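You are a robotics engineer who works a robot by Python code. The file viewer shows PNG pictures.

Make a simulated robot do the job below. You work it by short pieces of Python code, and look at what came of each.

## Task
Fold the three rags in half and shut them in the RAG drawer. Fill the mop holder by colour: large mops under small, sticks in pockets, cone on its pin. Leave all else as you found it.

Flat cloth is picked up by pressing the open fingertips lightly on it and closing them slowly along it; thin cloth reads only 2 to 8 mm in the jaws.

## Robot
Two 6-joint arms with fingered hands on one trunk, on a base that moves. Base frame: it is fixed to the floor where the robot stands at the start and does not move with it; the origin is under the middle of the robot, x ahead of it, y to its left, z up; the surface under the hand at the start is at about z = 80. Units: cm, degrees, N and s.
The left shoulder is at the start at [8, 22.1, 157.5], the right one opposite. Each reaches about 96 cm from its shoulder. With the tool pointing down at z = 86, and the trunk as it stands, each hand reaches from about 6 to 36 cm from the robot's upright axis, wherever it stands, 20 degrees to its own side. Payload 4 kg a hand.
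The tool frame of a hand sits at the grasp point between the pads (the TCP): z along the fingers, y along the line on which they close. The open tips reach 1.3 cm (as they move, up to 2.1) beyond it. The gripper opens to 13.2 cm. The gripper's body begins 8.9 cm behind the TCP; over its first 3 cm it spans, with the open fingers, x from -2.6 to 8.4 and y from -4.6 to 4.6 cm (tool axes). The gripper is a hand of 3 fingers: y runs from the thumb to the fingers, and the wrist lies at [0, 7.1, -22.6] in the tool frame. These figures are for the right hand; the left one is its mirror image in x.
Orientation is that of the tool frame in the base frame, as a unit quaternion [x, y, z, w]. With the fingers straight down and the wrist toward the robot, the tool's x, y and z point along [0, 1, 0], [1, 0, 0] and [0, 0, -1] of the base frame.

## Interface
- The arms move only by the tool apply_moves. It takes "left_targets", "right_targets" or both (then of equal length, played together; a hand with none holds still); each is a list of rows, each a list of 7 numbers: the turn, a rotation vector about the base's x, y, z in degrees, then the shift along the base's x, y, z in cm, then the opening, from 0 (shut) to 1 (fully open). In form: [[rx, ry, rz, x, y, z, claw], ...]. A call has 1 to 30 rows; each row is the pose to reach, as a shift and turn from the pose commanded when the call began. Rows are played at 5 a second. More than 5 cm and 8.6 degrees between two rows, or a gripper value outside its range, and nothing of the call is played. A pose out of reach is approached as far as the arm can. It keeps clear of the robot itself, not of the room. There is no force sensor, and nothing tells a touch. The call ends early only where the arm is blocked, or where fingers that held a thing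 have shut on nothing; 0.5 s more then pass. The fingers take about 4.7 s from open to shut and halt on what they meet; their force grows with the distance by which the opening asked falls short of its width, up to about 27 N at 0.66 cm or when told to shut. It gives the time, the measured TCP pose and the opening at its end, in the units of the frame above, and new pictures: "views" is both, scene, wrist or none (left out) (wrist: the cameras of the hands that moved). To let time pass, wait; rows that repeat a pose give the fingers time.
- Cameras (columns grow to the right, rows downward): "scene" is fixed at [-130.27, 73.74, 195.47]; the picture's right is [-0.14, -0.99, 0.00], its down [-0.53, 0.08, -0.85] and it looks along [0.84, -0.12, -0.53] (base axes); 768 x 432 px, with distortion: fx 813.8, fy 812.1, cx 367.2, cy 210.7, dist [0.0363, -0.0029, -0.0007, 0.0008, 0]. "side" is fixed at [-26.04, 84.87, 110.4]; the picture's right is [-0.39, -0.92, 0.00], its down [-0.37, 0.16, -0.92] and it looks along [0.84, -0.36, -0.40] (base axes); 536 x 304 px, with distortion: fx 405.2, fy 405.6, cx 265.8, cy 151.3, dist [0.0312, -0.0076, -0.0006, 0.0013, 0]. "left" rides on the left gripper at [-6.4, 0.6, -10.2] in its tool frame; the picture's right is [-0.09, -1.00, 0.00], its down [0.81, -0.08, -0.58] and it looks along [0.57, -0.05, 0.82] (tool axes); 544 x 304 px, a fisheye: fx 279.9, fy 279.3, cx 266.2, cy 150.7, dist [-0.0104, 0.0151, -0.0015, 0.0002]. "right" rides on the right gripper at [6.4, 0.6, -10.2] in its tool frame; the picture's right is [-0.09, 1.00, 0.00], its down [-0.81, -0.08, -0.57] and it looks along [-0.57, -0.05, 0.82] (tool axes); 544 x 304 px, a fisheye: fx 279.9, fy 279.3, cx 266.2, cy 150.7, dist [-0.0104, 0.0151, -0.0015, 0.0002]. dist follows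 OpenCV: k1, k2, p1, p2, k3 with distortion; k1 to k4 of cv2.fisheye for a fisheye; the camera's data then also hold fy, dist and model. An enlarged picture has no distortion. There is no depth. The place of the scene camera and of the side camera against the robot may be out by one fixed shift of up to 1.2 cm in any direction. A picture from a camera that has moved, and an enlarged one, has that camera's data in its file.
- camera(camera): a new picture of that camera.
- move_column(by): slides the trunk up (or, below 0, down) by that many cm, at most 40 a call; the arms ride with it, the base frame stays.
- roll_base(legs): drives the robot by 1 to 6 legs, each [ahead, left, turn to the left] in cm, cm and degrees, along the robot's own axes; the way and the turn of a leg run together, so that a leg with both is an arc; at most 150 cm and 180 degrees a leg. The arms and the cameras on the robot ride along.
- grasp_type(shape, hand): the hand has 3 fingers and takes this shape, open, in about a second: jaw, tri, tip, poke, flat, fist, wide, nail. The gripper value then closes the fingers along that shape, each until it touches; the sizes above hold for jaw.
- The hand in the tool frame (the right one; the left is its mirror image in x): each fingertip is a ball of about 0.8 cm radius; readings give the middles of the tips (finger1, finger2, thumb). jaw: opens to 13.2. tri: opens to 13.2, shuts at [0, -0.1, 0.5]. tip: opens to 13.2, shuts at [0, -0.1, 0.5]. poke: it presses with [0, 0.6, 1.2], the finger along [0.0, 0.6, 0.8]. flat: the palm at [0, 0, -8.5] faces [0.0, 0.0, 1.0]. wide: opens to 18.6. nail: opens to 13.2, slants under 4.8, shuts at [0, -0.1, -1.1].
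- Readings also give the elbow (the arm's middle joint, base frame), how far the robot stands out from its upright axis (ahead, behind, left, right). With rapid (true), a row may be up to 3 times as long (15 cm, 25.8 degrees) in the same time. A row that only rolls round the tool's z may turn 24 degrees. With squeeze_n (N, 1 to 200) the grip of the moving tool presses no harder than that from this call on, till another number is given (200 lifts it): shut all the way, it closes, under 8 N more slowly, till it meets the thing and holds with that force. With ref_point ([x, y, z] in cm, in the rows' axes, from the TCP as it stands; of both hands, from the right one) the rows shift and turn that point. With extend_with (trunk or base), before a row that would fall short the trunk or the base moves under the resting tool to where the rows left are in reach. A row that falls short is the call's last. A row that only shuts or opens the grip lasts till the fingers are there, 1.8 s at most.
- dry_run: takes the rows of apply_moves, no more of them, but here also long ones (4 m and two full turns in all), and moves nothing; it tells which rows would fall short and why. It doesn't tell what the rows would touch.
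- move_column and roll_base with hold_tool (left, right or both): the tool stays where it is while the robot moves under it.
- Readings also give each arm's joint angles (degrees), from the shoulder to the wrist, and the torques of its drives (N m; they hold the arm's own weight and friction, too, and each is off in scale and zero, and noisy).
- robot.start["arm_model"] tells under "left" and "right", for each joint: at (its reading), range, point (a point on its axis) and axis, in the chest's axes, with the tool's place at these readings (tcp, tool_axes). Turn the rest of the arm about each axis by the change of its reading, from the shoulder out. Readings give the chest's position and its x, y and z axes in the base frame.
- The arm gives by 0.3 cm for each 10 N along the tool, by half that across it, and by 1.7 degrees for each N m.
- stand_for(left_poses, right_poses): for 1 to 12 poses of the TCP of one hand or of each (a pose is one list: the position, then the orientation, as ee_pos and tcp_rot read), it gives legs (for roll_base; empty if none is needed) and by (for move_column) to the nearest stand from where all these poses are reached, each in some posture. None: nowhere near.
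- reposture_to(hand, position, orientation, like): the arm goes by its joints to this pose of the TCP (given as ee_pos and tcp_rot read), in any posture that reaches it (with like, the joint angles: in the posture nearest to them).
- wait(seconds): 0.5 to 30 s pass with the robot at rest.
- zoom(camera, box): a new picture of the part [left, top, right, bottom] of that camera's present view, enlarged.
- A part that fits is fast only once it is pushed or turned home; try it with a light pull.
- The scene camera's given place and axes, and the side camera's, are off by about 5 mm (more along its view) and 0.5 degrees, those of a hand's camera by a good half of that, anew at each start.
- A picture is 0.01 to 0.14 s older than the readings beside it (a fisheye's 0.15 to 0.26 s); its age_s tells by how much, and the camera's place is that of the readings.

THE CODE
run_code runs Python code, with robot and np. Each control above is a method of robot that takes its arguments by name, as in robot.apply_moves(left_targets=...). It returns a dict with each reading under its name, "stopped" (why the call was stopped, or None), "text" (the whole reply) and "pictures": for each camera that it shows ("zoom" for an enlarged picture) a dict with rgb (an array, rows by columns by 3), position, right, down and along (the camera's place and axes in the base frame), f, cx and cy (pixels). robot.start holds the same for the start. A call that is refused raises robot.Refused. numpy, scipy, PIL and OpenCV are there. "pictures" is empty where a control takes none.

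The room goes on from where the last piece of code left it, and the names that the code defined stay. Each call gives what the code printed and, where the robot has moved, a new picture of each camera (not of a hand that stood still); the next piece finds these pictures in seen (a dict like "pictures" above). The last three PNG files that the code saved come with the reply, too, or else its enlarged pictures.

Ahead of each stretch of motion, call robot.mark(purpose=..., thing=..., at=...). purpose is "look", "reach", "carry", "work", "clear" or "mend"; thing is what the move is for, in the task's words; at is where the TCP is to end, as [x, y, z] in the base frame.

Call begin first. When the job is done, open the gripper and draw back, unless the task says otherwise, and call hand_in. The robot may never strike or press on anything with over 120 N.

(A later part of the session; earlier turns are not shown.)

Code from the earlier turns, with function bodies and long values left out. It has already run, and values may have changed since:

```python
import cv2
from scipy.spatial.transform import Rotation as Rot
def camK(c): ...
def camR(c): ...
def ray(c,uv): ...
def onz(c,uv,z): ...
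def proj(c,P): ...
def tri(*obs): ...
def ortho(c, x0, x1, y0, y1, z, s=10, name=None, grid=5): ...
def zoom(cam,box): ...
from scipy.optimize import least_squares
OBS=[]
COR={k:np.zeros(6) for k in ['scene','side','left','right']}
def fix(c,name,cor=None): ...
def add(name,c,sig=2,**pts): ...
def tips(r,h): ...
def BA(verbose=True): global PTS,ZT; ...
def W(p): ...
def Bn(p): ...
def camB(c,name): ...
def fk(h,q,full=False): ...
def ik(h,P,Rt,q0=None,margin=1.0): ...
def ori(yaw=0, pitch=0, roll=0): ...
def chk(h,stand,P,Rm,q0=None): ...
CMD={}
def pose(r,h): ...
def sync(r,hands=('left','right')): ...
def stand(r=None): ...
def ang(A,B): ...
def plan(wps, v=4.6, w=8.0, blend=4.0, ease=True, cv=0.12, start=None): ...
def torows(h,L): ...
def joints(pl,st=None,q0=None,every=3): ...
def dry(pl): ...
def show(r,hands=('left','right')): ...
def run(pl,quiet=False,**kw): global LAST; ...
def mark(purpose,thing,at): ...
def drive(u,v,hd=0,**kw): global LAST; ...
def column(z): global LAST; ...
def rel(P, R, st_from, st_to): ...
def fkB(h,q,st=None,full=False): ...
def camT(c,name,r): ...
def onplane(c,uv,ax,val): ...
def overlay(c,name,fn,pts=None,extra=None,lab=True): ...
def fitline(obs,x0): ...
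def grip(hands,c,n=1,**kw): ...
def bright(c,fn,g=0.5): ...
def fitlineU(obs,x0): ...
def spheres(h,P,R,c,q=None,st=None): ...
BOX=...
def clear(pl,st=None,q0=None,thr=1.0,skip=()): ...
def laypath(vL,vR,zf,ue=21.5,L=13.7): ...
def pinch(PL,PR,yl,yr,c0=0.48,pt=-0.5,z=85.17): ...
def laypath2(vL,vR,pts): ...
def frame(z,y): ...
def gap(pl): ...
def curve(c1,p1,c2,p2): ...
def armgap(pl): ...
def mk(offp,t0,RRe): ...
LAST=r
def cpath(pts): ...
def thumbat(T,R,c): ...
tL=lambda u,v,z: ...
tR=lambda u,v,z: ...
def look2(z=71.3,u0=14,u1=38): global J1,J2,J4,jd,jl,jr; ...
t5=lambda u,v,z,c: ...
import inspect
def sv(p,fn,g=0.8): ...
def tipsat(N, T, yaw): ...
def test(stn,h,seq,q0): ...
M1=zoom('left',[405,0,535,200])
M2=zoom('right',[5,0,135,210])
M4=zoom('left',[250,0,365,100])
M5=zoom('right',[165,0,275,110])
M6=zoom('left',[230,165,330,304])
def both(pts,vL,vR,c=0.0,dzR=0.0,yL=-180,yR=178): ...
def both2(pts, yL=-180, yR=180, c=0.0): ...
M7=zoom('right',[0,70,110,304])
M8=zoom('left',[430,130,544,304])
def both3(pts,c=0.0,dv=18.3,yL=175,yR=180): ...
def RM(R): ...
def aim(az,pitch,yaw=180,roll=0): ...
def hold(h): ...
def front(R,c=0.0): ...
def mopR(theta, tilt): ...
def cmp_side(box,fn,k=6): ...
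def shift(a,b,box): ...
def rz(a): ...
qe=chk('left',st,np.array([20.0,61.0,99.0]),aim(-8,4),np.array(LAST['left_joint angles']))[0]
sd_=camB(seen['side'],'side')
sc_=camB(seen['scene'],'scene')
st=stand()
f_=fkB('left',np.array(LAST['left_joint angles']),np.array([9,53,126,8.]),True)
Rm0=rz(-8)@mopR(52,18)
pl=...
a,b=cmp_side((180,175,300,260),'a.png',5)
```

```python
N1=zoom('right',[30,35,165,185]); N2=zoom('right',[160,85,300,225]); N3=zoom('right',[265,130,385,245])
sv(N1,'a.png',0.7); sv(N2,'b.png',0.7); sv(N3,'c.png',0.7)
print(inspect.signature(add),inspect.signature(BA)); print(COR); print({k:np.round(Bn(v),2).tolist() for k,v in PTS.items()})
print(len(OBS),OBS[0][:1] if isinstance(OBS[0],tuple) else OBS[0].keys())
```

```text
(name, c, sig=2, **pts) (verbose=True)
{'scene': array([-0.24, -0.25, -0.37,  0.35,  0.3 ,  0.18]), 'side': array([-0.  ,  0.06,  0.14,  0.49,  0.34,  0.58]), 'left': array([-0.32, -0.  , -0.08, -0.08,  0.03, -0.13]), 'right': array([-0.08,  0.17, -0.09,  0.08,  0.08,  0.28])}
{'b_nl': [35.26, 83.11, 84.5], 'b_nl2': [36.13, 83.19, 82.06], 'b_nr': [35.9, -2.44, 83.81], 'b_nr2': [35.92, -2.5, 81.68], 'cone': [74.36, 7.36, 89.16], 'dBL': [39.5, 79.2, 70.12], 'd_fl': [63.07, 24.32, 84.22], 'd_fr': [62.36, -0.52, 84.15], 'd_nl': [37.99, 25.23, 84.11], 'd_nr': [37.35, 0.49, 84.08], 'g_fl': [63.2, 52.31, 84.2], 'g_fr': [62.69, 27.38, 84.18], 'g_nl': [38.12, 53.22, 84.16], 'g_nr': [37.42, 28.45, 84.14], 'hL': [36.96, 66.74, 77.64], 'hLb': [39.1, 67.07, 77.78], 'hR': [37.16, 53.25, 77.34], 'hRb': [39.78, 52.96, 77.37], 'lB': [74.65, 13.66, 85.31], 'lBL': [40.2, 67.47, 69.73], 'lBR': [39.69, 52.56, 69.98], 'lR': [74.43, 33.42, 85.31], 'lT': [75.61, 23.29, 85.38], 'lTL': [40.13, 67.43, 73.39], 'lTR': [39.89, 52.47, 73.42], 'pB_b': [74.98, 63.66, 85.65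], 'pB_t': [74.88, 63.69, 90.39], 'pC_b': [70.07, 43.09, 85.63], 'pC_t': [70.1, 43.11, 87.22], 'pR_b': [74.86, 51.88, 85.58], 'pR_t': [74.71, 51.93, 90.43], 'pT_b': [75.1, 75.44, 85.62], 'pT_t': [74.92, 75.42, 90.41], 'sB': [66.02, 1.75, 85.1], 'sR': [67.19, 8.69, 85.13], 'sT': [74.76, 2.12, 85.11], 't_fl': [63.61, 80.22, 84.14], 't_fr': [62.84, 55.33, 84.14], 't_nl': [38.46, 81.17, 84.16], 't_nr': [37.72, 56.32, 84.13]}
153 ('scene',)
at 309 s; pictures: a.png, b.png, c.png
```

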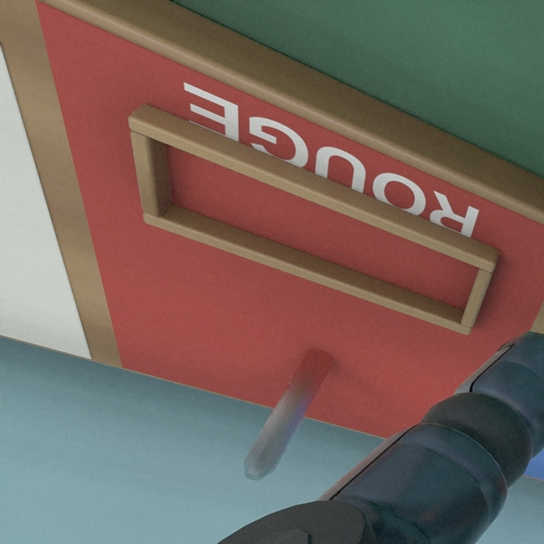

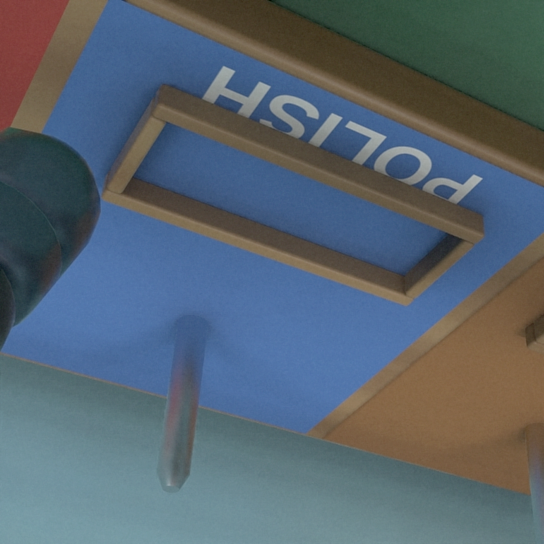

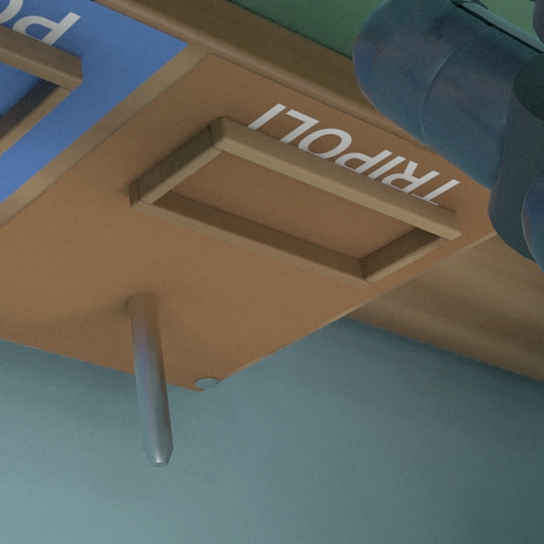

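```python
add('right',N1,2,pR_t=(254,476),pR_b=(320,357),kR_fr=(147,137),kR_br=(158,215),kR_bl=(462,324),kR_fl=(480,268))
add('right',N2,2,pB_t=(172,487),pB_b=(190,323),kB_fr=(166,121),kB_br=(121,194),kB_bl=(405,294),kB_fl=(474,243))
add('right',N3,2,pT_t=(160,464),pT_b=(143,303),kT_fr=(222,151),kT_br=(150,204),kT_bl=(368,278),kT_fl=(440,237))
add('left',M4,2,pT_t=(415,332),pT_b=(331,280),kT_fl=(110,126),kT_bl=(206,132),kT_br=(163,413))
add('right',M5,2,pB_t=(208,435),pB_b=(283,385),kR_bl=(368,76),kR_fl=(460,68))
add('left',M6,2,pR_t=(357,141),pR_b=(322,76),lR=(265,294),lT=(263,381))
add('left',M1,2,pT_t=(405,163),pT_b=(322,158),pB_t=(267,334),pB_b=(212,315),pR_t=(173,450),pR_b=(135,424),kT_fl=(294,79),kT_bl=(320,84),kT_br=(237,208),kT_fr=(214,206),kB_fl=(176,268),kB_bl=(200,269),kB_br=(143,352),kB_fr=(122,352))
add('right',M2,2,pR_t=(228,292),pR_b=(287,274),pB_t=(329,414),pB_b=(368,388),pT_t=(399,501),pT_b=(428,474),pC_t=(229,149),pC_b=(251,148),kR_br=(300,225),kR_fr=(322,222),kR_fl=(377,311),kR_bl=(358,312))
add('right',M7,2,lR=(123,255),pC_t=(349,408),pC_b=(369,381))
add('left',M8,2,lR=(308,150),lT=(263,196),pC_t=(358,98),pC_b=(331,81))
BA(verbose=False)
print({k:np.round(v,2).tolist() for k,v in COR.items()})
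for k in sorted(PTS):
    if k[0] in 'pkls' and k not in('lBL','lBR','lTL','lTR') or k=='cone': print(k,np.round(Bn(PTS[k]),2))
```

```text
res side d_nr [-3.12  0.95]
res right d_nr [-0.59  1.45]
res side d_fr [-2.55 -0.62]
res left pC_t [ 2.14 -0.27]
res right sB [0.61 2.06]
res right d_fr [0.73 2.12]
res right d_fr [-1.22 -0.58]
res right kR_fl [3.01 2.66]
res left kT_bl [-2.6  -1.03]
res right pB_t [0.85 3.04]
res right pB_b [-0.75 -5.05]
res right kR_fl [ 0.39 -3.37]
res left kT_br [3.48 0.07]
res left kB_br [2.77 1.27]
res right pR_b [ 0.12 -3.02]
res right pC_b [-0.42 -3.31]
res right kR_bl [-3.49 -0.01]
res right pC_b [ 2.81 -1.63]
res left pC_b [ 2.75 -2.  ]
{'scene': [-0.29, -0.34, -0.32, 0.69, 0.12, -0.13], 'side': [-0.07, -0.0, 0.16, 0.56, 0.26, 0.41], 'left': [-0.28, 0.07, -0.12, -0.15, 0.02, -0.23], 'right': [-0.03, -0.08, -0.02, 0.21, 0.05, 0.3]}
cone [74.46  7.29 89.08]
kB_bl [70.13 67.47 86.29]
kB_br [69.94 60.11 86.37]
kB_fl [67.28 67.55 86.55]
kB_fr [67.48 60.15 86.25]
kR_bl [70.19 55.75 86.07]
kR_br [69.53 48.48 86.51]
kR_fl [67.67 55.77 86.06]
kR_fr [67.23 48.42 86.37]
kT_bl [70.22 79.27 86.33]
kT_br [70.22 71.94 86.27]
kT_fl [67.72 79.27 86.33]
kT_fr [67.63 71.94 86.31]
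lB [74.8  13.61 85.23]
lR [74.64 33.3  85.22]
lT [75.74 23.23 85.25]
pB_b [75.04 63.78 85.69]
pB_t [75.   63.74 90.36]
pC_b [70.25 43.05 85.59]
pC_t [70.27 43.07 87.11]
pR_b [74.9  51.93 85.7 ]
pR_t [74.81 51.95 90.37]
pT_b [75.11 75.57 85.77]
pT_t [75.02 75.54 90.45]
sB [66.08  1.71 85.01]
sR [67.28  8.62 85.04]
sT [74.85  2.03 85.02]
at 309 s; pictures: none, as the robot has not moved
```

```python
c4=camB(M4,'left'); c7=camB(M7,'right'); c6=camB(M6,'left'); c5=camB(M5,'right'); c2=camB(M2,'right'); c1=camB(M1,'left'); c8=camB(M8,'left')
print('holder back',[np.round(onz(c4,uv,85.6),2) for uv in [(513,62),(400,480)]],[np.round(onz(c5,uv,85.6),2) for uv in [(60,0),(215,540)]])
print('wall base',[np.round(onz(c4,uv,84.0),2) for uv in [(522,5),(513,45)]],[np.round(onz(c7,uv,84.0),2) for uv in [(185,330),(150,310)]],[np.round(onz(c6,uv,84.0),2) for uv in [(345,225),(300,395),(265,515)]],[np.round(onz(c2,uv,84.0),2) for uv in [(100,45),(135,95)]])
ortho(c7,62,82,20,46,85.22,24,'a.png',2)
ortho(c6,62,82,8,40,85.22,20,'b.png',2)
```

```text
holder back [array([79.38, 81.25, 85.6 ]), array([79.44, 69.2 , 85.6 ])] [array([79.09, 53.16, 85.6 ]), array([79.35, 69.54, 85.6 ])]
wall base [array([80.36, 82.5 , 84.  ]), array([80.42, 81.55, 84.  ])] [array([79.78, 39.62, 84.  ]), array([79.95, 37.85, 84.  ])] [array([79.86, 36.74, 84.  ]), array([79.85, 17.39, 84.  ]), array([79.52, -1.29, 84.  ])] [array([79.72, 36.05, 84.  ]), array([79.91, 38.93, 84.  ])]
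at 309 s; pictures: a.png, b.png
```

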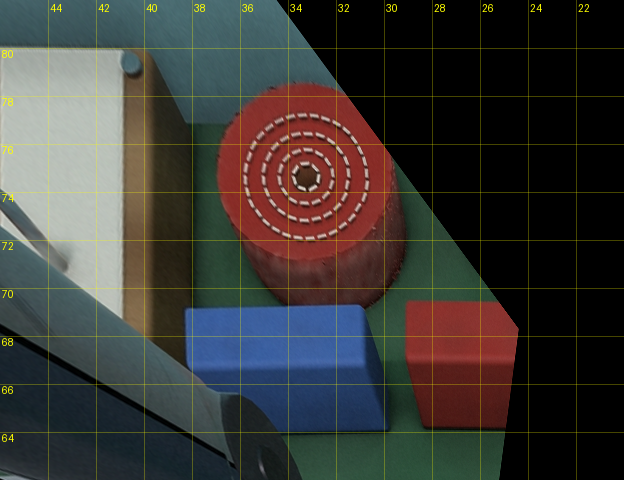

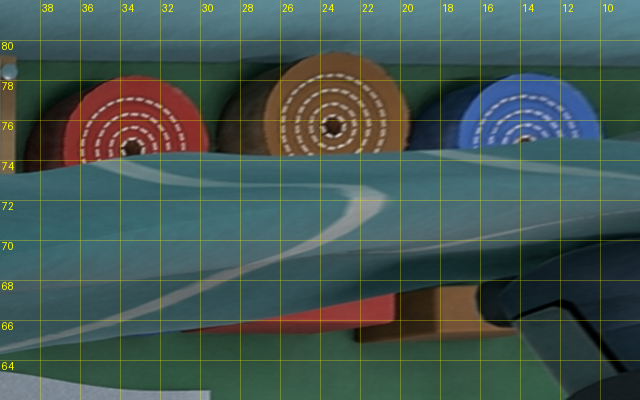

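```python
BOX['wall']=([79.85,-200,0],[200,200,300])
for nm,(u_,v_) in dict(pT=(75.05,75.55),pB=(75.0,63.75),pR=(74.85,51.95)).items(): BOX[nm]=([u_-0.33,v_-0.33,85.5],[u_+0.33,v_+0.33,90.4])
BOX['pC']=([70.0,42.8,85.5],[70.5,43.3,87.15]); BOX['cone']=([73.3,6.1,84],[75.6,8.5,89.15])
for nm,(u_,v_) in dict(kT=(68.95,75.6),kB=(68.85,63.8),kR=(68.75,52.05)).items(): BOX[nm]=([u_-1.6,v_-4,85.5],[u_+1.6,v_+4,86.3])
BOX['stk']=([65.5,12,84],[68.8,38.5,86.1])
def mopR(theta,tilt,pit=1.0):
    R=ori(180-theta,0)
    return R@Rot.from_euler('y',-tilt,degrees=True).as_matrix()@Rot.from_euler('x',pit,degrees=True).as_matrix()
R_=mopR(60,8)
for sp in spheres('right',np.array([0,0,85.3]),R_,0.6):
    if sp[0]=='tip': print(np.round(sp[1],2))
st=stand(); q0=np.array(LAST['right_joint angles'])
for P,th,ti in (((75.05,75.55,87),65,10),((75.05,75.55,93),65,10),((75.05,75.55,88.2),52,6),((75,63.8,93),65,8),((74.9,52,93),65,8),((74.6,33.3,93),60,8),((74.8,13.6,93),60,8),((74.85,2,85.3),52,6),((74.85,2,93),52,6),((66,1.7,85.3),52,3),((67.3,8.6,93),52,3)):
    q,e=chk('right',st,np.array(P,float),mopR(th,ti),np.array([-30,50,0,50,-20,-60,-100.])); print(P,np.round(q).astype(int),round(e,2))
```

```text
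[-1.28  4.75 84.89]
[-3.33  3.56 84.56]
[ 2.5  -4.24 84.99]
(75.05, 75.55, 87) [-35  61   0  31 -42 -96 -72] 0.0
(75.05, 75.55, 93) [ -35   62    0   41  -43 -103  -79] 0.0
(75.05, 75.55, 88.2) [-34  60   0  36 -41 -93 -87] 0.0
(75, 63.8, 93) [ -27   47    0   69  -45 -110  -96] 0.0
(74.9, 52, 93) [ -17   38    0   86  -44 -109 -108] 0.0
(74.6, 33.3, 93) [   3   31    0  100  -34 -102 -128] 0.0
(74.8, 13.6, 93) [  25   34    0   94  -22  -92 -142] 0.0
(74.85, 2, 85.3) [  36   36    0   77  -12  -73 -155] 0.0
(74.85, 2, 93) [  36   40    0   83  -11  -83 -157] 0.0
(66, 1.7, 85.3) [  40   25    0   95  -11  -80 -161] 0.0
(67.3, 8.6, 93) [  32   28    0  105  -16  -94 -158] 0.0
at 309 s; pictures: none, as the robot has not moved
```

```python
def mopR(theta,tilt,pit=-0.6):
    R=ori(180-theta,0)
    return R@Rot.from_euler('y',-tilt,degrees=True).as_matrix()@Rot.from_euler('x',pit,degrees=True).as_matrix()
def go(wps,thr=0.8,check=True,**kw):
    rk={k:kw.pop(k) for k in list(kw) if k in('squeeze_n','quiet')}
    pl=plan({'right':wps},**kw)
    if check:
        clear(pl,thr=thr); joints(pl)
    return pl if rk.get('quiet')=='plan' else run(pl,**rk)
Rg=mopR(60,8)
mark('reach','large red mop',[74.64,33.3,85.3])
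pl=plan({'right':[(np.array([68.5,43.0,92.5]),mopR(57,12),0.635,4.2),(np.array([74.6,33.3,88.3]),Rg,0.635,2.6)]},blend=5)
clear(pl,thr=1.5); joints(pl); r=run(pl)
Z1=zoom('right',[160,60,380,270]); sv(Z1,'a.png',0.8)
```

```text
right near: {('box', 'wall'): (0.9, 10), ('k2', 'wall'): (1.5, 10)}
right 11 rows maxerr 0.00 maxstep 5 min [ -30.   21.   97.  -44. -112. -125.] max [   4.   27.  116.  -32.  -97. -110.] end [   4.   27.   97.  -32.  -97. -125.]
right P [74.72 33.34 88.23] dP [ 0.12  0.04 -0.07] dang 0.3 w 8.28 q [4.0, 27.4, 0.0, 97.2, -31.5, -97.0, -125.1] tq [0.06, 17.68, -0.12, 7.07, -0.33, 0.42, -0.01]
t 311.8 stand [  6.58  54.83 126.03   7.7 ] stopped None
at 312 s; pictures: scene, right, side, a.png
```

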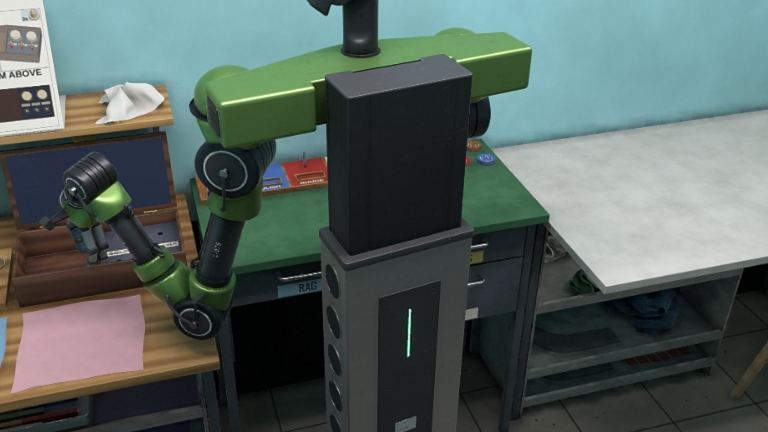

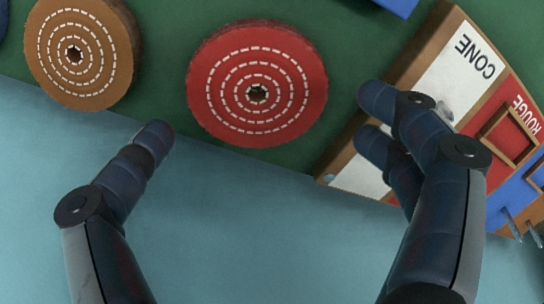

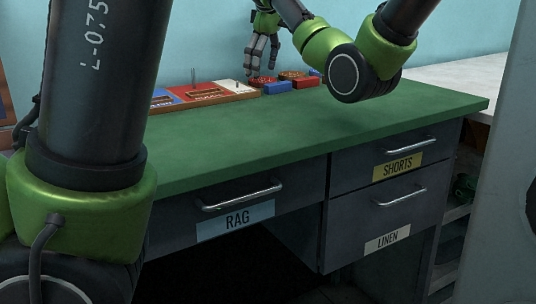

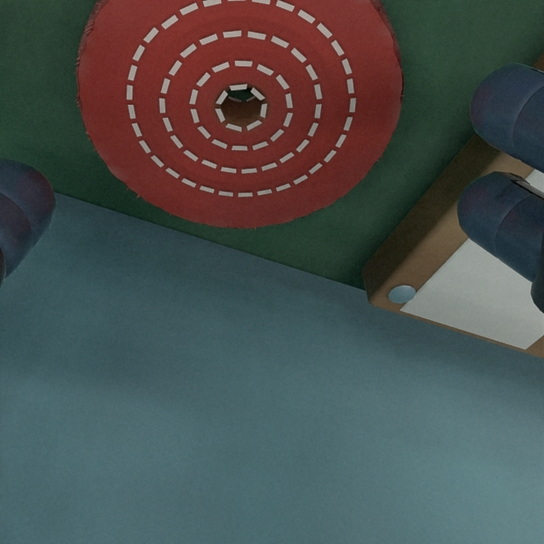

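```python
def zoomat(cam,P,half):
    c=camB(robot.camera(camera=cam)['pictures'][cam],cam)
    # fisheye: approximate pixel by equidistant model
    d=np.array(P,float)-np.array(c['position']); x,y,z_=d@np.array(c['right']),d@np.array(c['down']),d@np.array(c['along'])
    rr=np.hypot(x,y); th=np.arctan2(rr,z_) if cam in('left','right') else rr/z_
    u_=c['cx']+c['f']*th*x/rr; v_=c['cy']+c['f']*th*y/rr
    hp=half/np.linalg.norm(d)*c['f']; Hh,Ww=c['rgb'].shape[:2]
    return zoom(cam,[int(max(0,u_-hp)),int(max(0,v_-hp)),int(min(Ww,u_+hp)),int(min(Hh,v_+hp))])
def whites(Z):
    a=Z['rgb'].astype(float); mn=a.min(2); bg=cv2.medianBlur(mn.astype('uint8'),21).astype(float)
    m=((mn-bg)>0.35*(np.percentile(mn-bg,99.3)))&((mn-bg)>12)
    n,lab,stt,cen=cv2.connectedComponentsWithStats(m.astype('uint8'))
    return np.array([cen[i] for i in range(1,n) if 12<stt[i,4]<500])
def ringfit(Z,C,z,radii=None,Rmax=3.0,cam='right',verbose=True):
    c=camB(Z,cam); uv=whites(Z); P=np.array([onz(c,p,z) for p in uv])[:,:2]
    C=np.array(C[:2],float)
    if radii is None:
        d=np.linalg.norm(P-C,axis=1); print(np.round(np.sort(d[d<Rmax]),2)); return P
    radii=np.array(radii); s=1.0
    for it,tol in enumerate((0.3,0.2,0.1,0.07)):
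        d=np.linalg.norm(P-C,axis=1); k=np.argmin(abs(d[:,None]-s*radii[None]),1); ok=abs(d-s*radii[k])<tol
        f=least_squares(lambda x:np.linalg.norm(P[ok]-x[:2],axis=1)-x[2]*radii[k[ok]],[C[0],C[1],s],loss='soft_l1',f_scale=0.03)
        C=f.x[:2]; s=f.x[2]
    if verbose: print('centre',np.round(C,3),'scale',round(s,4),'n',ok.sum(),'rms',round(f.fun.std(),3))
    return C,s
Z1=zoomat('right',[74.64,33.3,85.22],4.3); sv(Z1,'a.png',0.8)
c1=camB(Z1,'right'); ortho(c1,70,80,28.5,38.5,85.22,50,'b.png',1)
P=ringfit(Z1,[74.64,33.3],85.22)
Z2=zoomat('right',[75.74,23.23,85.25],4.3); sv(Z2,'c.png',0.8)
```

```text
[0.3  0.38 0.46 0.59 0.64 0.69 0.72 0.88 0.91 0.95 0.96 0.99 1.05 1.11 1.13 1.2  1.22 1.25 1.26 1.29 1.3  1.53 1.55 1.56 1.59 1.61 1.63 1.64 1.69 1.71 1.73
 1.78 1.8  1.83 1.85 1.86 1.89 1.91 1.94 1.95 1.96 1.96 1.99 2.27 2.29 2.31 2.31 2.32 2.33 2.33 2.34 2.38 2.4  2.41 2.44 2.45 2.48 2.48 2.53 2.54 2.54 2.58
 2.59 2.6  2.6  2.64 2.65 2.68 2.69 2.69 2.69 2.7  2.7  2.7  2.71]
at 312 s; pictures: a.png, b.png, c.png
```

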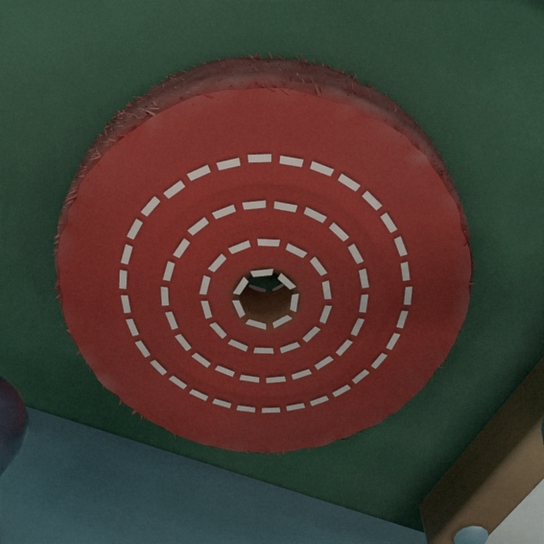

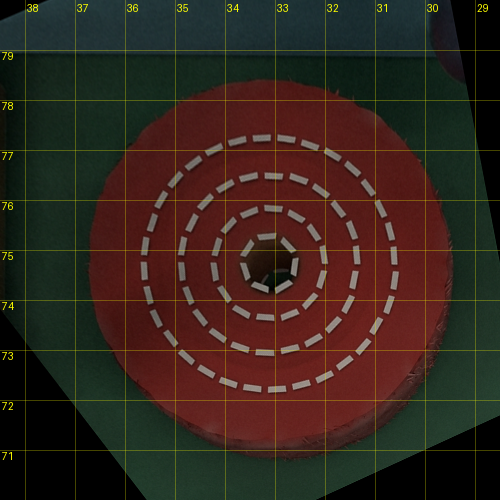

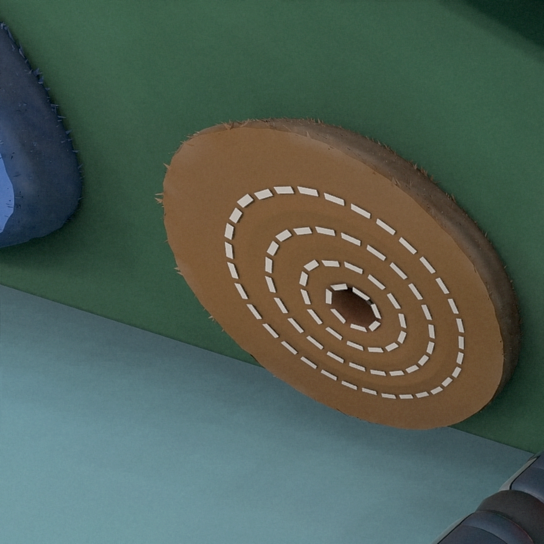

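```python
RL_=[0.53,1.1,1.77,2.51]
C,s=ringfit(Z1,[74.74,33.11],85.27,RL_)
Cb,sb=ringfit(Z2,[75.8,23.1],85.27,RL_)
P0=np.array([74.70,33.17,85.33])
pl=plan({'right':[(P0,Rg,0.635,1.0)]})
r=run(pl)
print([np.round(Bn(t),2) for t in tips(LAST,'right')])
r=grip(['right'],0.45,squeeze_n=10)
print([np.round(Bn(t),2) for t in tips(LAST,'right')], LAST['right_fingertips'])
Z3=zoom('right',[130,30,410,250]); sv(Z3,'a.png',0.8)
```

```text
centre [74.7 33.1] scale 0.9942 n 75 rms 0.015
centre [75.88 23.21] scale 1.0004 n 75 rms 0.015
right P [74.84 33.27 85.54] dP [0.14 0.1  0.21] dang 0.4 w 8.26 q [4.2, 25.8, 0.0, 94.8, -31.1, -93.6, -123.1] tq [-0.03, 14.29, 0.01, 4.29, -0.01, -0.12, -0.11]
t 313.2 stand [  6.58  54.83 126.05   7.7 ] stopped None
[array([71.32, 37.07, 84.96]), array([73.43, 38.15, 85.3 ]), array([77.47, 28.95, 85.18])]
right P [74.76 33.41 85.56] dP [0.06 0.24 0.23] dang 0.5 w 6.62 q [4.1, 25.8, 0.0, 94.7, -31.0, -93.8, -123.0] tq [1.59, 14.99, -0.14, 4.26, -0.68, 0.48, -0.09]
t 314.2 stand [  6.59  54.84 126.04   7.7 ] stopped None
[array([71.59, 36.66, 84.97]), array([73.71, 37.56, 85.28]), array([76.9 , 29.87, 85.06])] [[1.18, 4.4, 0.5], [-1.13, 4.11, 0.52], [0.0, -4.14, 0.43]]
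at 314 s; pictures: scene, right, side, a.png
```

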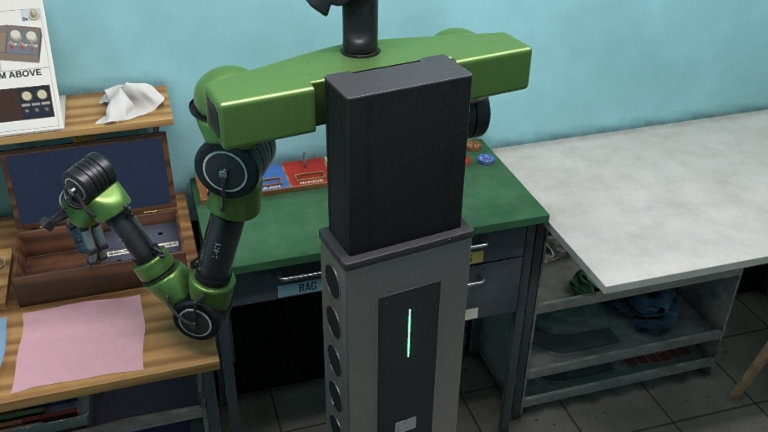

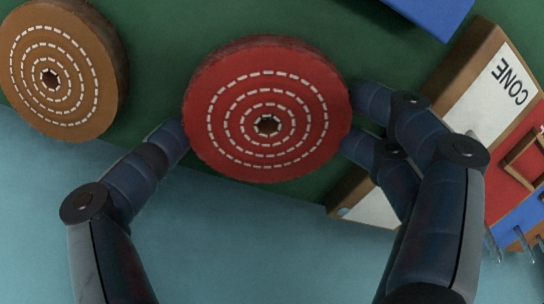

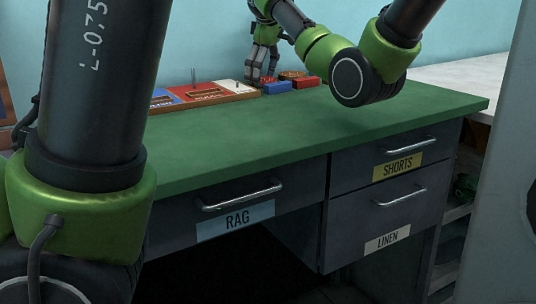

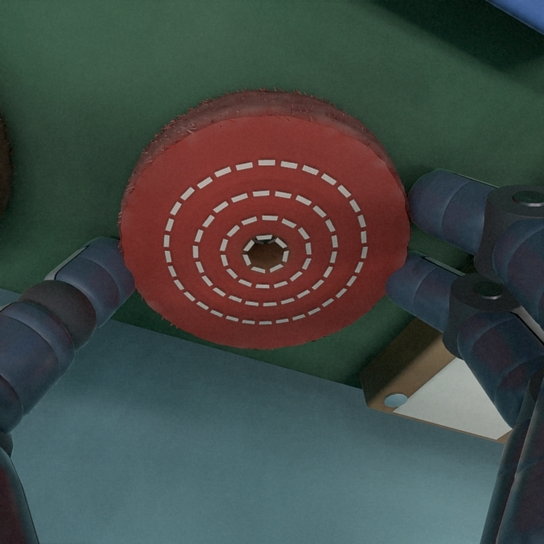

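```python
mark('carry','large red mop',[74.85,51.95,87.3])
P1=P0+np.array([0,0.05,0.2]); 
pl={'right':[(P1,Rg,0.42),(P1,Rg,0.42),(P1+[0,0,0.4],Rg,0.42),(P1+[0,0,1.3],Rg,0.42),(P1+[-0.1,0,2.6],Rg,0.42)]}
r=run(pl)
print([np.round(Bn(t),2) for t in tips(LAST,'right')], LAST['right_fingertips'])
Z3=zoom('right',[130,30,410,250]); sv(Z3,'a.png',0.8)
Z4=zoom('side',[225,40,305,100]); sv(Z4,'b.png',0.8)
```

```text
right P [74.71 33.3  88.07] dP [ 0.11  0.08 -0.06] dang 0.3 w 6.53 q [4.0, 27.2, 0.0, 97.2, -31.5, -96.8, -125.0] tq [-0.32, 18.69, 0.0, 7.03, -0.31, 0.29, -0.03]
t 315.7 stand [  6.59  54.83 126.03   7.7 ] stopped None
[array([71.59, 36.36, 87.4 ]), array([73.82, 37.37, 87.74]), array([76.85, 29.76, 87.6 ])] [[1.24, 4.21, 0.54], [-1.22, 3.95, 0.55], [0.0, -4.14, 0.43]]
at 316 s; pictures: scene, right, side, a.png, b.png
```

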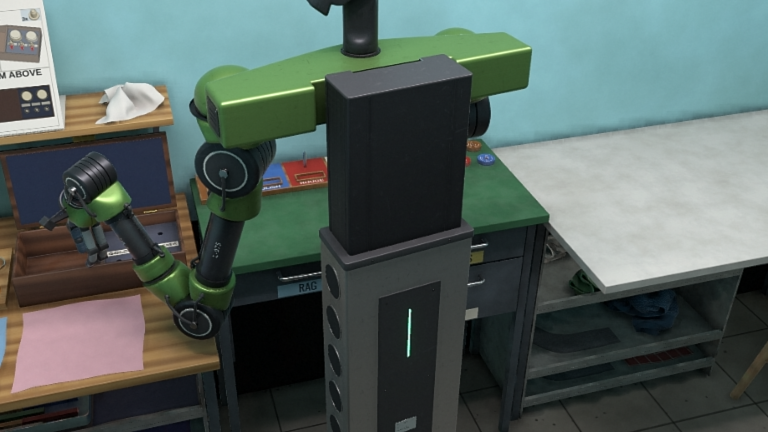

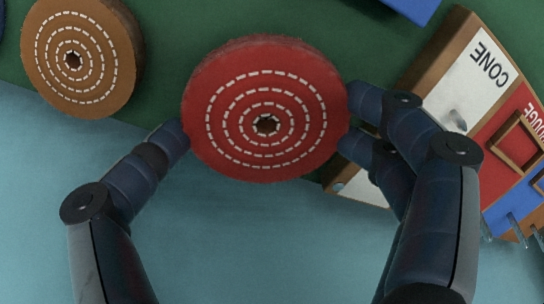

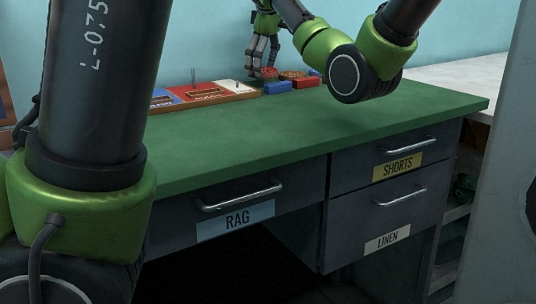

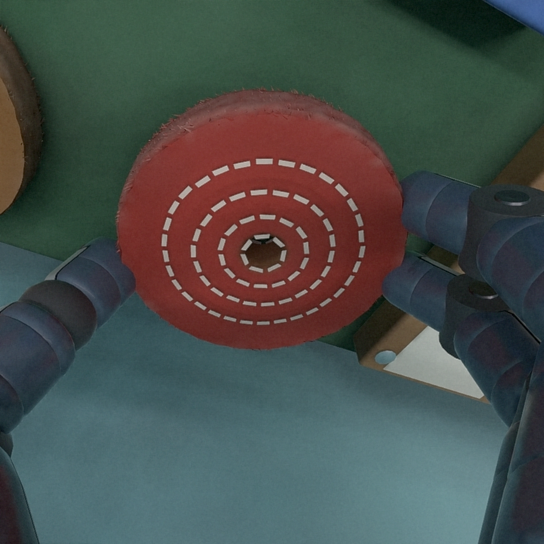

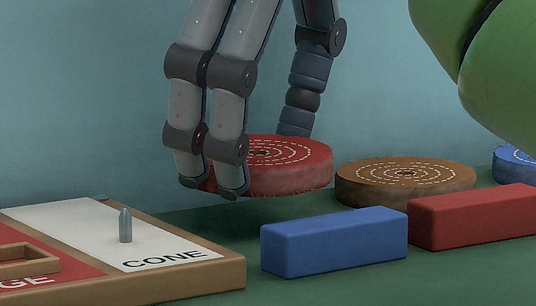

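```python
def nowpose(h='right'):
    P=Bn(np.array(LAST[h+'_ee_pos'])); Rw=Rot.from_quat(LAST[h+'_tcp_rot']).as_matrix()
    return P, np.column_stack([Bn(Rw[:,i])-Bn(np.zeros(3)) for i in range(3)])
def ringpose(Z,C0,radii,cam='right'):
    c=camB(Z,cam); uv=whites(Z); o=np.array(c['position']); D=np.array([onz(c,p,0.0)-o for p in uv]); radii=np.array(radii)
    def pts(x):
        n=np.array([x[3],x[4],1.0]); n/=np.linalg.norm(n); t=((x[:3]-o)@n)/(D@n); return np.linalg.norm(o+D*t[:,None]-x[:3],axis=1)
    C,s=ringfit(Z,C0,C0[2],radii,verbose=False); x=np.array([C[0],C[1],C0[2],0,0.]); r0=radii*s
    for it,tol in enumerate((0.15,0.12,0.08,0.06)):
        d=pts(x); rr=r0 if it==0 else radii; k=np.argmin(abs(d[:,None]-rr[None]),1); ok=abs(d-rr[k])<tol
        f=least_squares(lambda x:(pts(x)-radii[k])[ok],x,loss='soft_l1',f_scale=0.03); x=f.x
    n=np.array([x[3],x[4],1.0]); n/=np.linalg.norm(n)
    print('ring centre',np.round(x[:3],2),'tilt deg',np.round(np.degrees(x[3:]),1),'n',ok.sum(),'rms',round(f.fun.std(),3))
    return x[:3],n
RL2=np.array(RL_)*0.997
print('on bench'); ringpose(Z1,[74.7,33.1,85.27],RL2); ringpose(Z2,[75.88,23.2,85.27],RL2)
Pn,Rn=nowpose()
Cd,nd=ringpose(Z3,[Pn[0],Pn[1],Pn[2]-0.3],RL2)
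Ct=Rn.T@(Cd-Pn); nt=Rn.T@nd; print(np.round(Ct,2),np.round(nt,3))
cs_=camB(Z4,'side'); print(proj(cs_,Cd))
```

```text
on bench
ring centre [74.75 33.12 85.19] tilt deg [-0.8 -0. ] n 75 rms 0.014
ring centre [75.88 23.21 85.26] tilt deg [-0.6  0.1] n 75 rms 0.014
ring centre [74.42 33.39 87.77] tilt deg [-1.6  0.5] n 75 rms 0.014
[0.25 0.21 0.27] [-0.12  0.03 -0.99]
[256.01 152.22]
at 316 s; pictures: none, as the robot has not moved
```

```python
PIN=dict(T=np.array([75.03,75.55]),B=np.array([75.0,63.75]),R=np.array([74.83,51.95]))
def tcp_for(Ct,R,uv,ztop): return np.array([uv[0],uv[1],ztop])-R@Ct
Rp=mopR(65,8)
Ph=tcp_for(Ct,Rp,PIN['R'],92.25); print(Ph)
pl=plan({'right':[(np.array([74.4,37.0,92.6]),mopR(61,8),0.42,2.4),(np.array([74.8,46.0,93.3]),mopR(64,8),0.42,3.0),(Ph,Rp,0.42,1.8)]},blend=3)
clear(pl,thr=0.8); joints(pl); r=run(pl)
Z3=zoom('right',[130,30,410,250]); sv(Z3,'a.png',0.8)
Z4=zoom('side',[160,40,240,100]); sv(Z4,'b.png',0.8)
Pn,Rn=nowpose(); Cd,nd=ringpose(Z3,Pn+Rn@Ct,RL2); print(np.round(Rn.T@(Cd-Pn),2))
cs_=camB(Z4,'side'); print(proj(cs_,Cd),proj(cs_,np.r_[PIN['R'],90.38]))
```

```text
[75.11 51.84 92.55]
right near: {('box', 'wall'): (0.3, 10)}
right 11 rows maxerr 0.00 maxstep 3 min [ -16.   28.   86.  -42. -109. -125.] max [   3.   38.   98.  -32.  -98. -108.] end [ -16.   38.   86.  -42. -109. -108.]
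right P [75.24 51.98 92.49] dP [ 0.13  0.14 -0.06] dang 0.3 w 6.53 q [-15.8, 38.2, 0.0, 86.1, -42.0, -109.3, -108.4] tq [-0.56, 21.43, -0.03, 6.63, -0.35, 0.16, 0.05]
t 318.3 stand [  6.58  54.83 126.03   7.7 ] stopped None
ring centre [74.96 52.09 92.18] tilt deg [-1.2  0.8] n 75 rms 0.014
[0.24 0.21 0.28]
[223.11 100.57] [230.37 141.34]
at 318 s; pictures: scene, right, side, a.png, b.png
```

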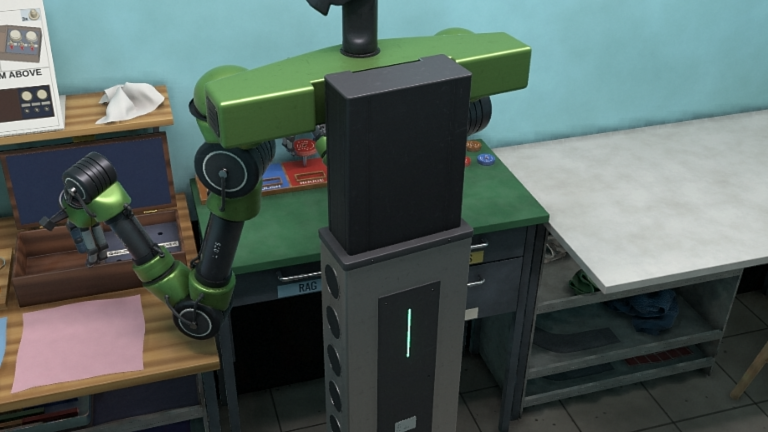

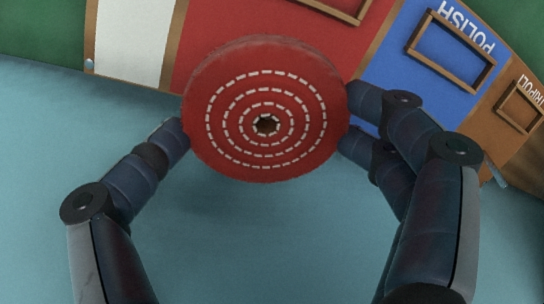

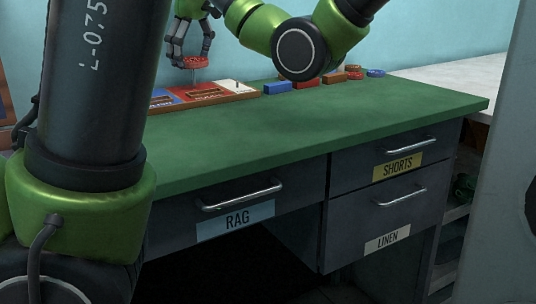

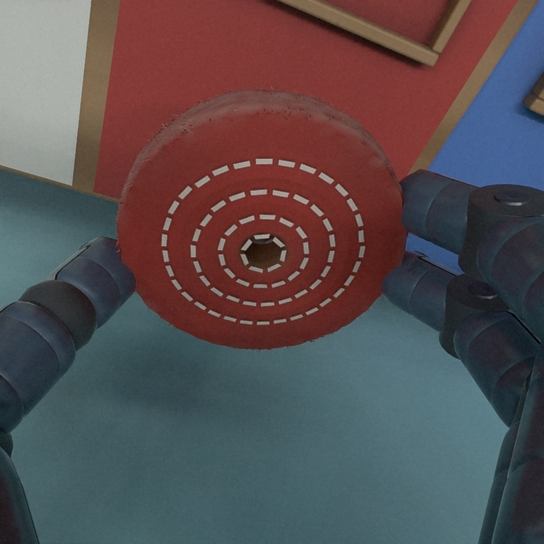

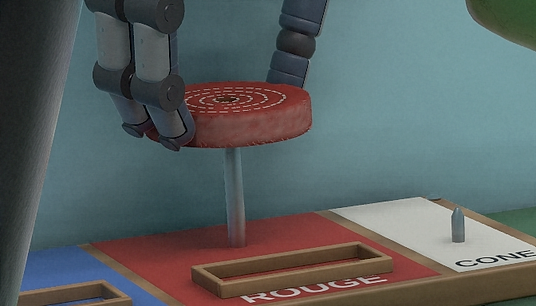

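```python
P1=Ph+np.array([-0.1,-0.08,-2.3])
pl=plan({'right':[(Ph+np.array([-0.1,-0.08,-0.3]),Rp,0.42,0.6),(P1,Rp,0.42,0.6)]},blend=0.1)
r=run(pl)
Z3=zoom('right',[200,70,340,190]); sv(Z3,'a.png',0.7)
Pn,Rn=nowpose(); Cd,nd=ringpose(Z3,Pn+Rn@Ct,RL2); print(np.round(Rn.T@(Cd-Pn),2))
```

```text
right P [75.13 51.94 90.21] dP [ 0.12  0.18 -0.04] dang 0.3 w 6.53 q [-15.7, 36.4, 0.0, 85.1, -41.4, -107.3, -106.4] tq [-0.37, 20.38, -0.12, 6.56, -0.33, 0.32, 0.06]
t 319.7 stand [  6.58  54.83 126.03   7.7 ] stopped None
ring centre [74.85 52.05 89.92] tilt deg [-1.2  0.8] n 90 rms 0.015
[0.25 0.22 0.27]
at 320 s; pictures: scene, right, side, a.png
```

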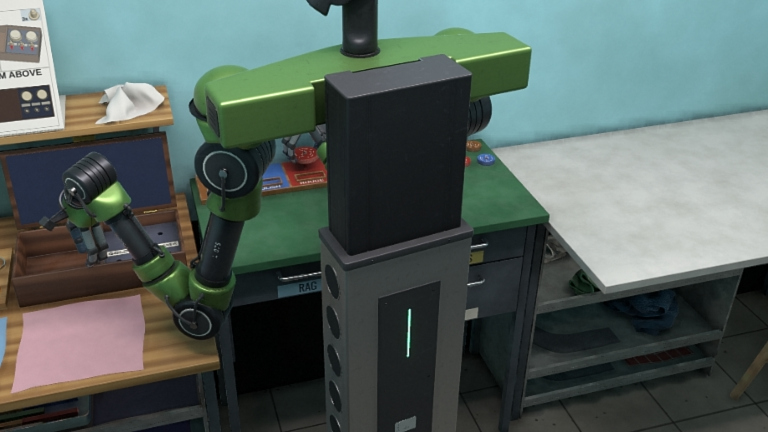

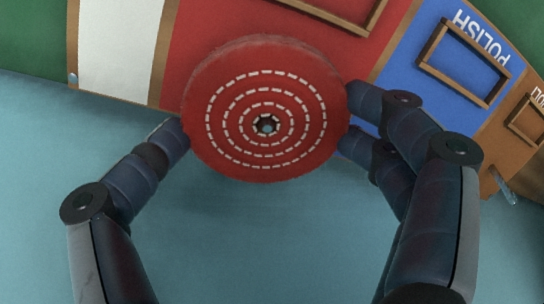

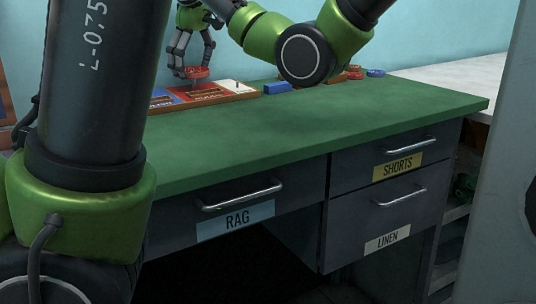

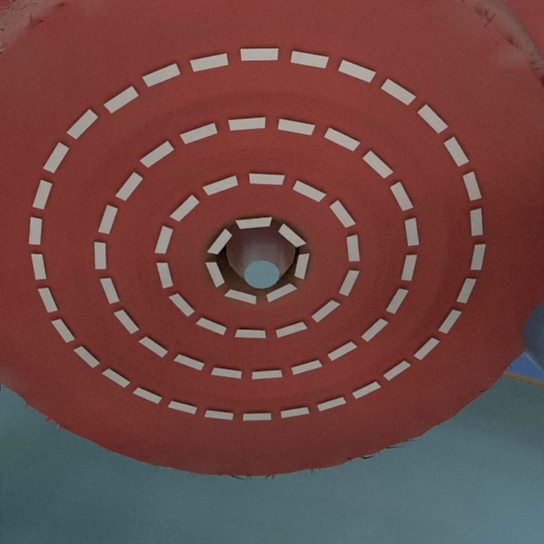

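```python
c3=camB(Z3,'right'); tp=onz(c3,(261,274),90.38); print('pin tip',tp)
corr=tp[:2]-Cd[:2]; print(corr)
P2=P1+np.array([corr[0]*0.7,corr[1]*0.7,86.98-Cd[2]])
pl=plan({'right':[(P2,Rp,0.42,0.9)]}); clear(pl,thr=0.5)
r=run(pl)
mark('clear','large red mop',P2+[0,0,6])
r=grip(['right'],0.61)
Z3=zoom('right',[130,30,410,250]); sv(Z3,'a.png',0.8)
Pn,Rn=nowpose(); Cd,nd=ringpose(Z3,np.r_[PIN['R'],86.8],RL2)
```

```text
pin tip [74.67 52.02 90.38]
[-0.18 -0.04]
right near: {('box', 'wall'): (0.4, 0), ('tip', 'holder'): (0.3, 4)}
right P [75.06 51.9  87.27] dP [ 0.18  0.17 -0.04] dang 0.3 w 6.53 q [-15.7, 34.4, 0.0, 83.4, -40.6, -104.4, -103.9] tq [0.26, 18.28, -0.05, 6.23, -0.43, -0.28, -0.18]
t 321.0 stand [  6.59  54.83 126.03   7.7 ] stopped None
right P [74.98 51.84 87.23] dP [ 0.1   0.11 -0.08] dang 0.3 w 7.98 q [-15.7, 34.3, 0.0, 83.5, -40.6, -104.4, -103.9] tq [-0.27, 20.49, -0.13, 6.95, -0.38, 0.21, 0.02]
t 322.2 stand [  6.58  54.83 126.03   7.7 ] stopped None
ring centre [74.83 52.03 86.85] tilt deg [-0.5 -0. ] n 68 rms 0.015
at 322 s; pictures: scene, right, side, a.png
```

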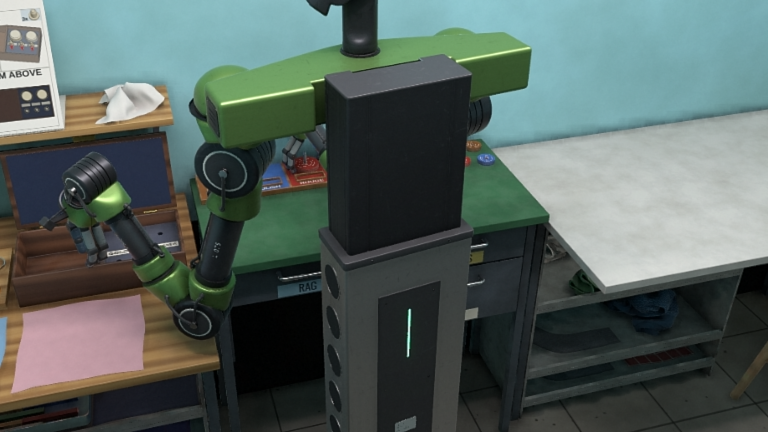

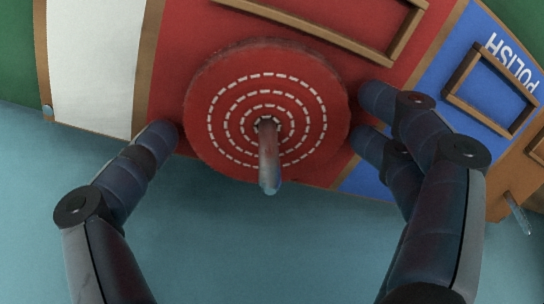

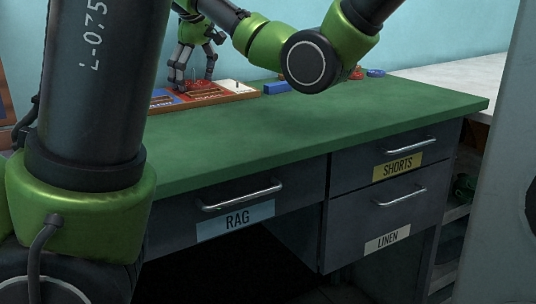

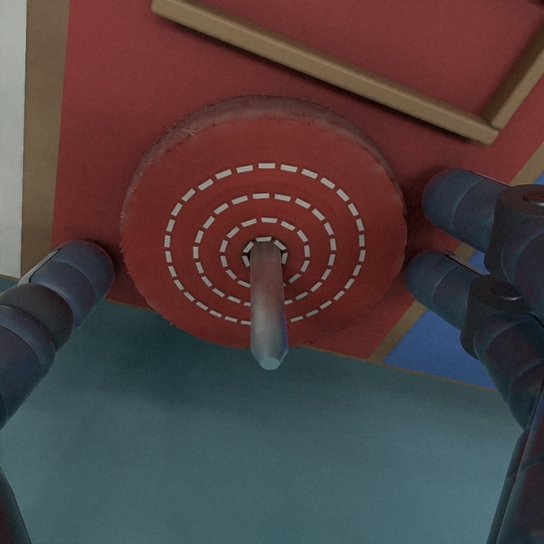

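```python
def sample(c,P):
    d=P-np.array(c['position']); x=d@np.array(c['right']); y=d@np.array(c['down']); z_=d@np.array(c['along'])
    mu=(c['cx']+c['f']*x/z_).astype('float32'); mv=(c['cy']+c['f']*y/z_).astype('float32')
    g=c['rgb'].astype('float32').mean(2); Hh,Ww=g.shape
    ok=(mu>2)&(mu<Ww-3)&(mv>2)&(mv<Hh-3)&(z_>0)
    return cv2.remap(g,mu,mv,cv2.INTER_LINEAR),ok
def wallcorr(ca,cb,v0,v1,z0,z1,us):
    V,Zz=np.meshgrid(np.arange(v0,v1,0.05),np.arange(z0,z1,0.05)); out=[]
    for u_ in us:
        P=np.dstack([np.full_like(V,u_),V,Zz]); A,oa=sample(ca,P); B,ob=sample(cb,P); ok=cv2.erode((oa&ob).astype('uint8'),np.ones((41,41)))>0
        hp=lambda I:cv2.GaussianBlur(np.log(I+5),(0,0),3)-cv2.GaussianBlur(np.log(I+5),(0,0),12)
        a_,b_=hp(A)[ok],hp(B)[ok]; out.append(round(float(np.corrcoef(a_,b_)[0,1]),2) if ok.sum()>500 else None)
    return out
us=np.arange(79.2,82.1,0.2); print(np.round(us,1))
cZ=camB(Z3,'right')
print(wallcorr(cZ,camB(M2,'right'),48,58,86.5,95,us))
print(wallcorr(cZ,camB(M1,'left'),48,58,86.5,95,us))
print(wallcorr(camB(N2,'right'),camB(M1,'left'),60,75,86.5,95,us))
print(wallcorr(camB(N3,'right'),camB(M1,'left'),78,90,86.5,95,us))
print(wallcorr(camB(M7,'right'),camB(M6,'left'),28,42,86.5,95,us))
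Z5=zoom('scene',[35,140,145,270]); sv(Z5,'a.png',0.7)
Z6=zoom('side',[150,0,260,100]); sv(Z6,'b.png',0.6)
```

```text
[79.2 79.4 79.6 79.8 80.  80.2 80.4 80.6 80.8 81.  81.2 81.4 81.6 81.8 82. ]
[0.26, 0.28, 0.28, 0.29, 0.32, 0.35, 0.37, 0.4, 0.42, 0.43, 0.45, 0.47, 0.49, 0.52, 0.54]
[0.23, 0.31, 0.39, 0.39, 0.39, 0.41, 0.42, 0.41, 0.41, 0.43, 0.47, 0.48, 0.51, 0.54, 0.53]
[0.32, 0.3, 0.29, 0.3, 0.32, 0.34, 0.36, 0.36, 0.36, 0.34, 0.33, 0.34, 0.36, 0.39, 0.44]
[0.09, 0.13, 0.19, 0.23, 0.24, 0.25, 0.28, 0.33, 0.39, 0.43, 0.42, 0.35, 0.26, 0.19, 0.17]
[0.82, 0.82, 0.8, 0.79, 0.83, 0.86, 0.86, 0.9, 0.88, 0.8, 0.7, 0.52, 0.43, 0.47, 0.62]
at 322 s; pictures: a.png, b.png
```

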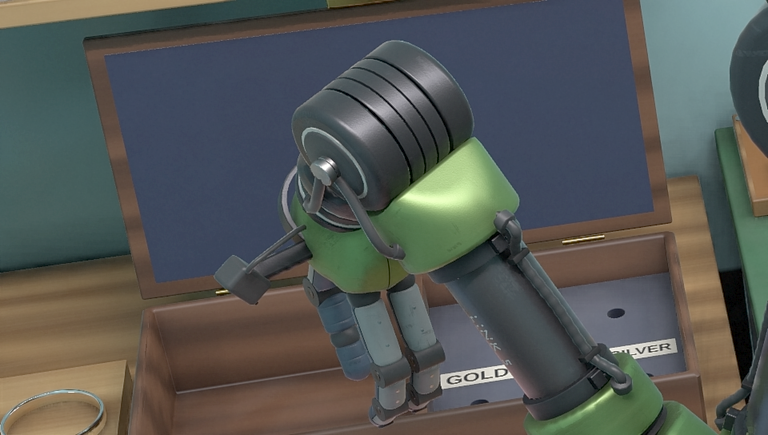

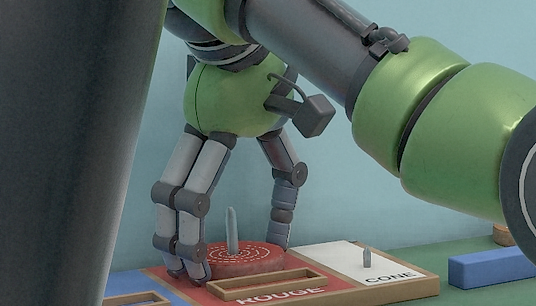

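```python
us=np.arange(80,87.1,0.4); print(np.round(us,1))
print(wallcorr(cZ,camB(M2,'right'),48,58,87.5,95,us))
print(wallcorr(cZ,camB(M1,'left'),48,58,87.5,95,us))
print(wallcorr(camB(N2,'right'),camB(M1,'left'),60,75,87.5,95,us))
print(wallcorr(camB(N3,'right'),camB(M1,'left'),76,86,87.5,95,us))
print(wallcorr(camB(M2,'right'),camB(M1,'left'),45,75,91,100,us))
print(wallcorr(camB(M2,'right'),camB(M8,'left'),30,60,91,100,us))
print(wallcorr(camB(M7,'right'),camB(M6,'left'),28,42,87.5,95,us))
```

```text
[80.  80.4 80.8 81.2 81.6 82.  82.4 82.8 83.2 83.6 84.  84.4 84.8 85.2 85.6 86.  86.4 86.8]
[0.49, 0.49, 0.42, 0.36, 0.37, 0.36, 0.33, 0.27, 0.2, 0.18, 0.23, 0.22, 0.16, 0.16, 0.15, 0.11, 0.09, -0.03]
[0.52, 0.49, 0.43, 0.39, 0.38, 0.34, 0.29, 0.23, 0.16, 0.14, 0.17, 0.14, 0.06, 0.11, 0.18, 0.18, 0.13, 0.06]
[0.49, 0.45, 0.4, 0.48, 0.55, 0.4, 0.37, None, None, None, None, None, None, None, None, None, None, None]
[0.47, 0.58, 0.56, 0.67, 0.67, 0.68, 0.65, 0.65, 0.64, 0.64, 0.46, 0.29, None, None, None, None, None, None]
[0.22, 0.26, 0.27, 0.23, 0.18, 0.16, 0.12, 0.07, 0.04, 0.01, -0.0, -0.01, -0.01, -0.03, -0.04, -0.08, -0.11, -0.12]
[None, None, None, None, None, None, None, None, None, None, None, None, None, None, None, None, None, None]
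[0.52, 0.47, 0.6, 0.36, 0.23, 0.14, 0.01, None, None, None, None, None, None, None, None, None, None, None]
at 322 s; pictures: none, as the robot has not moved
```

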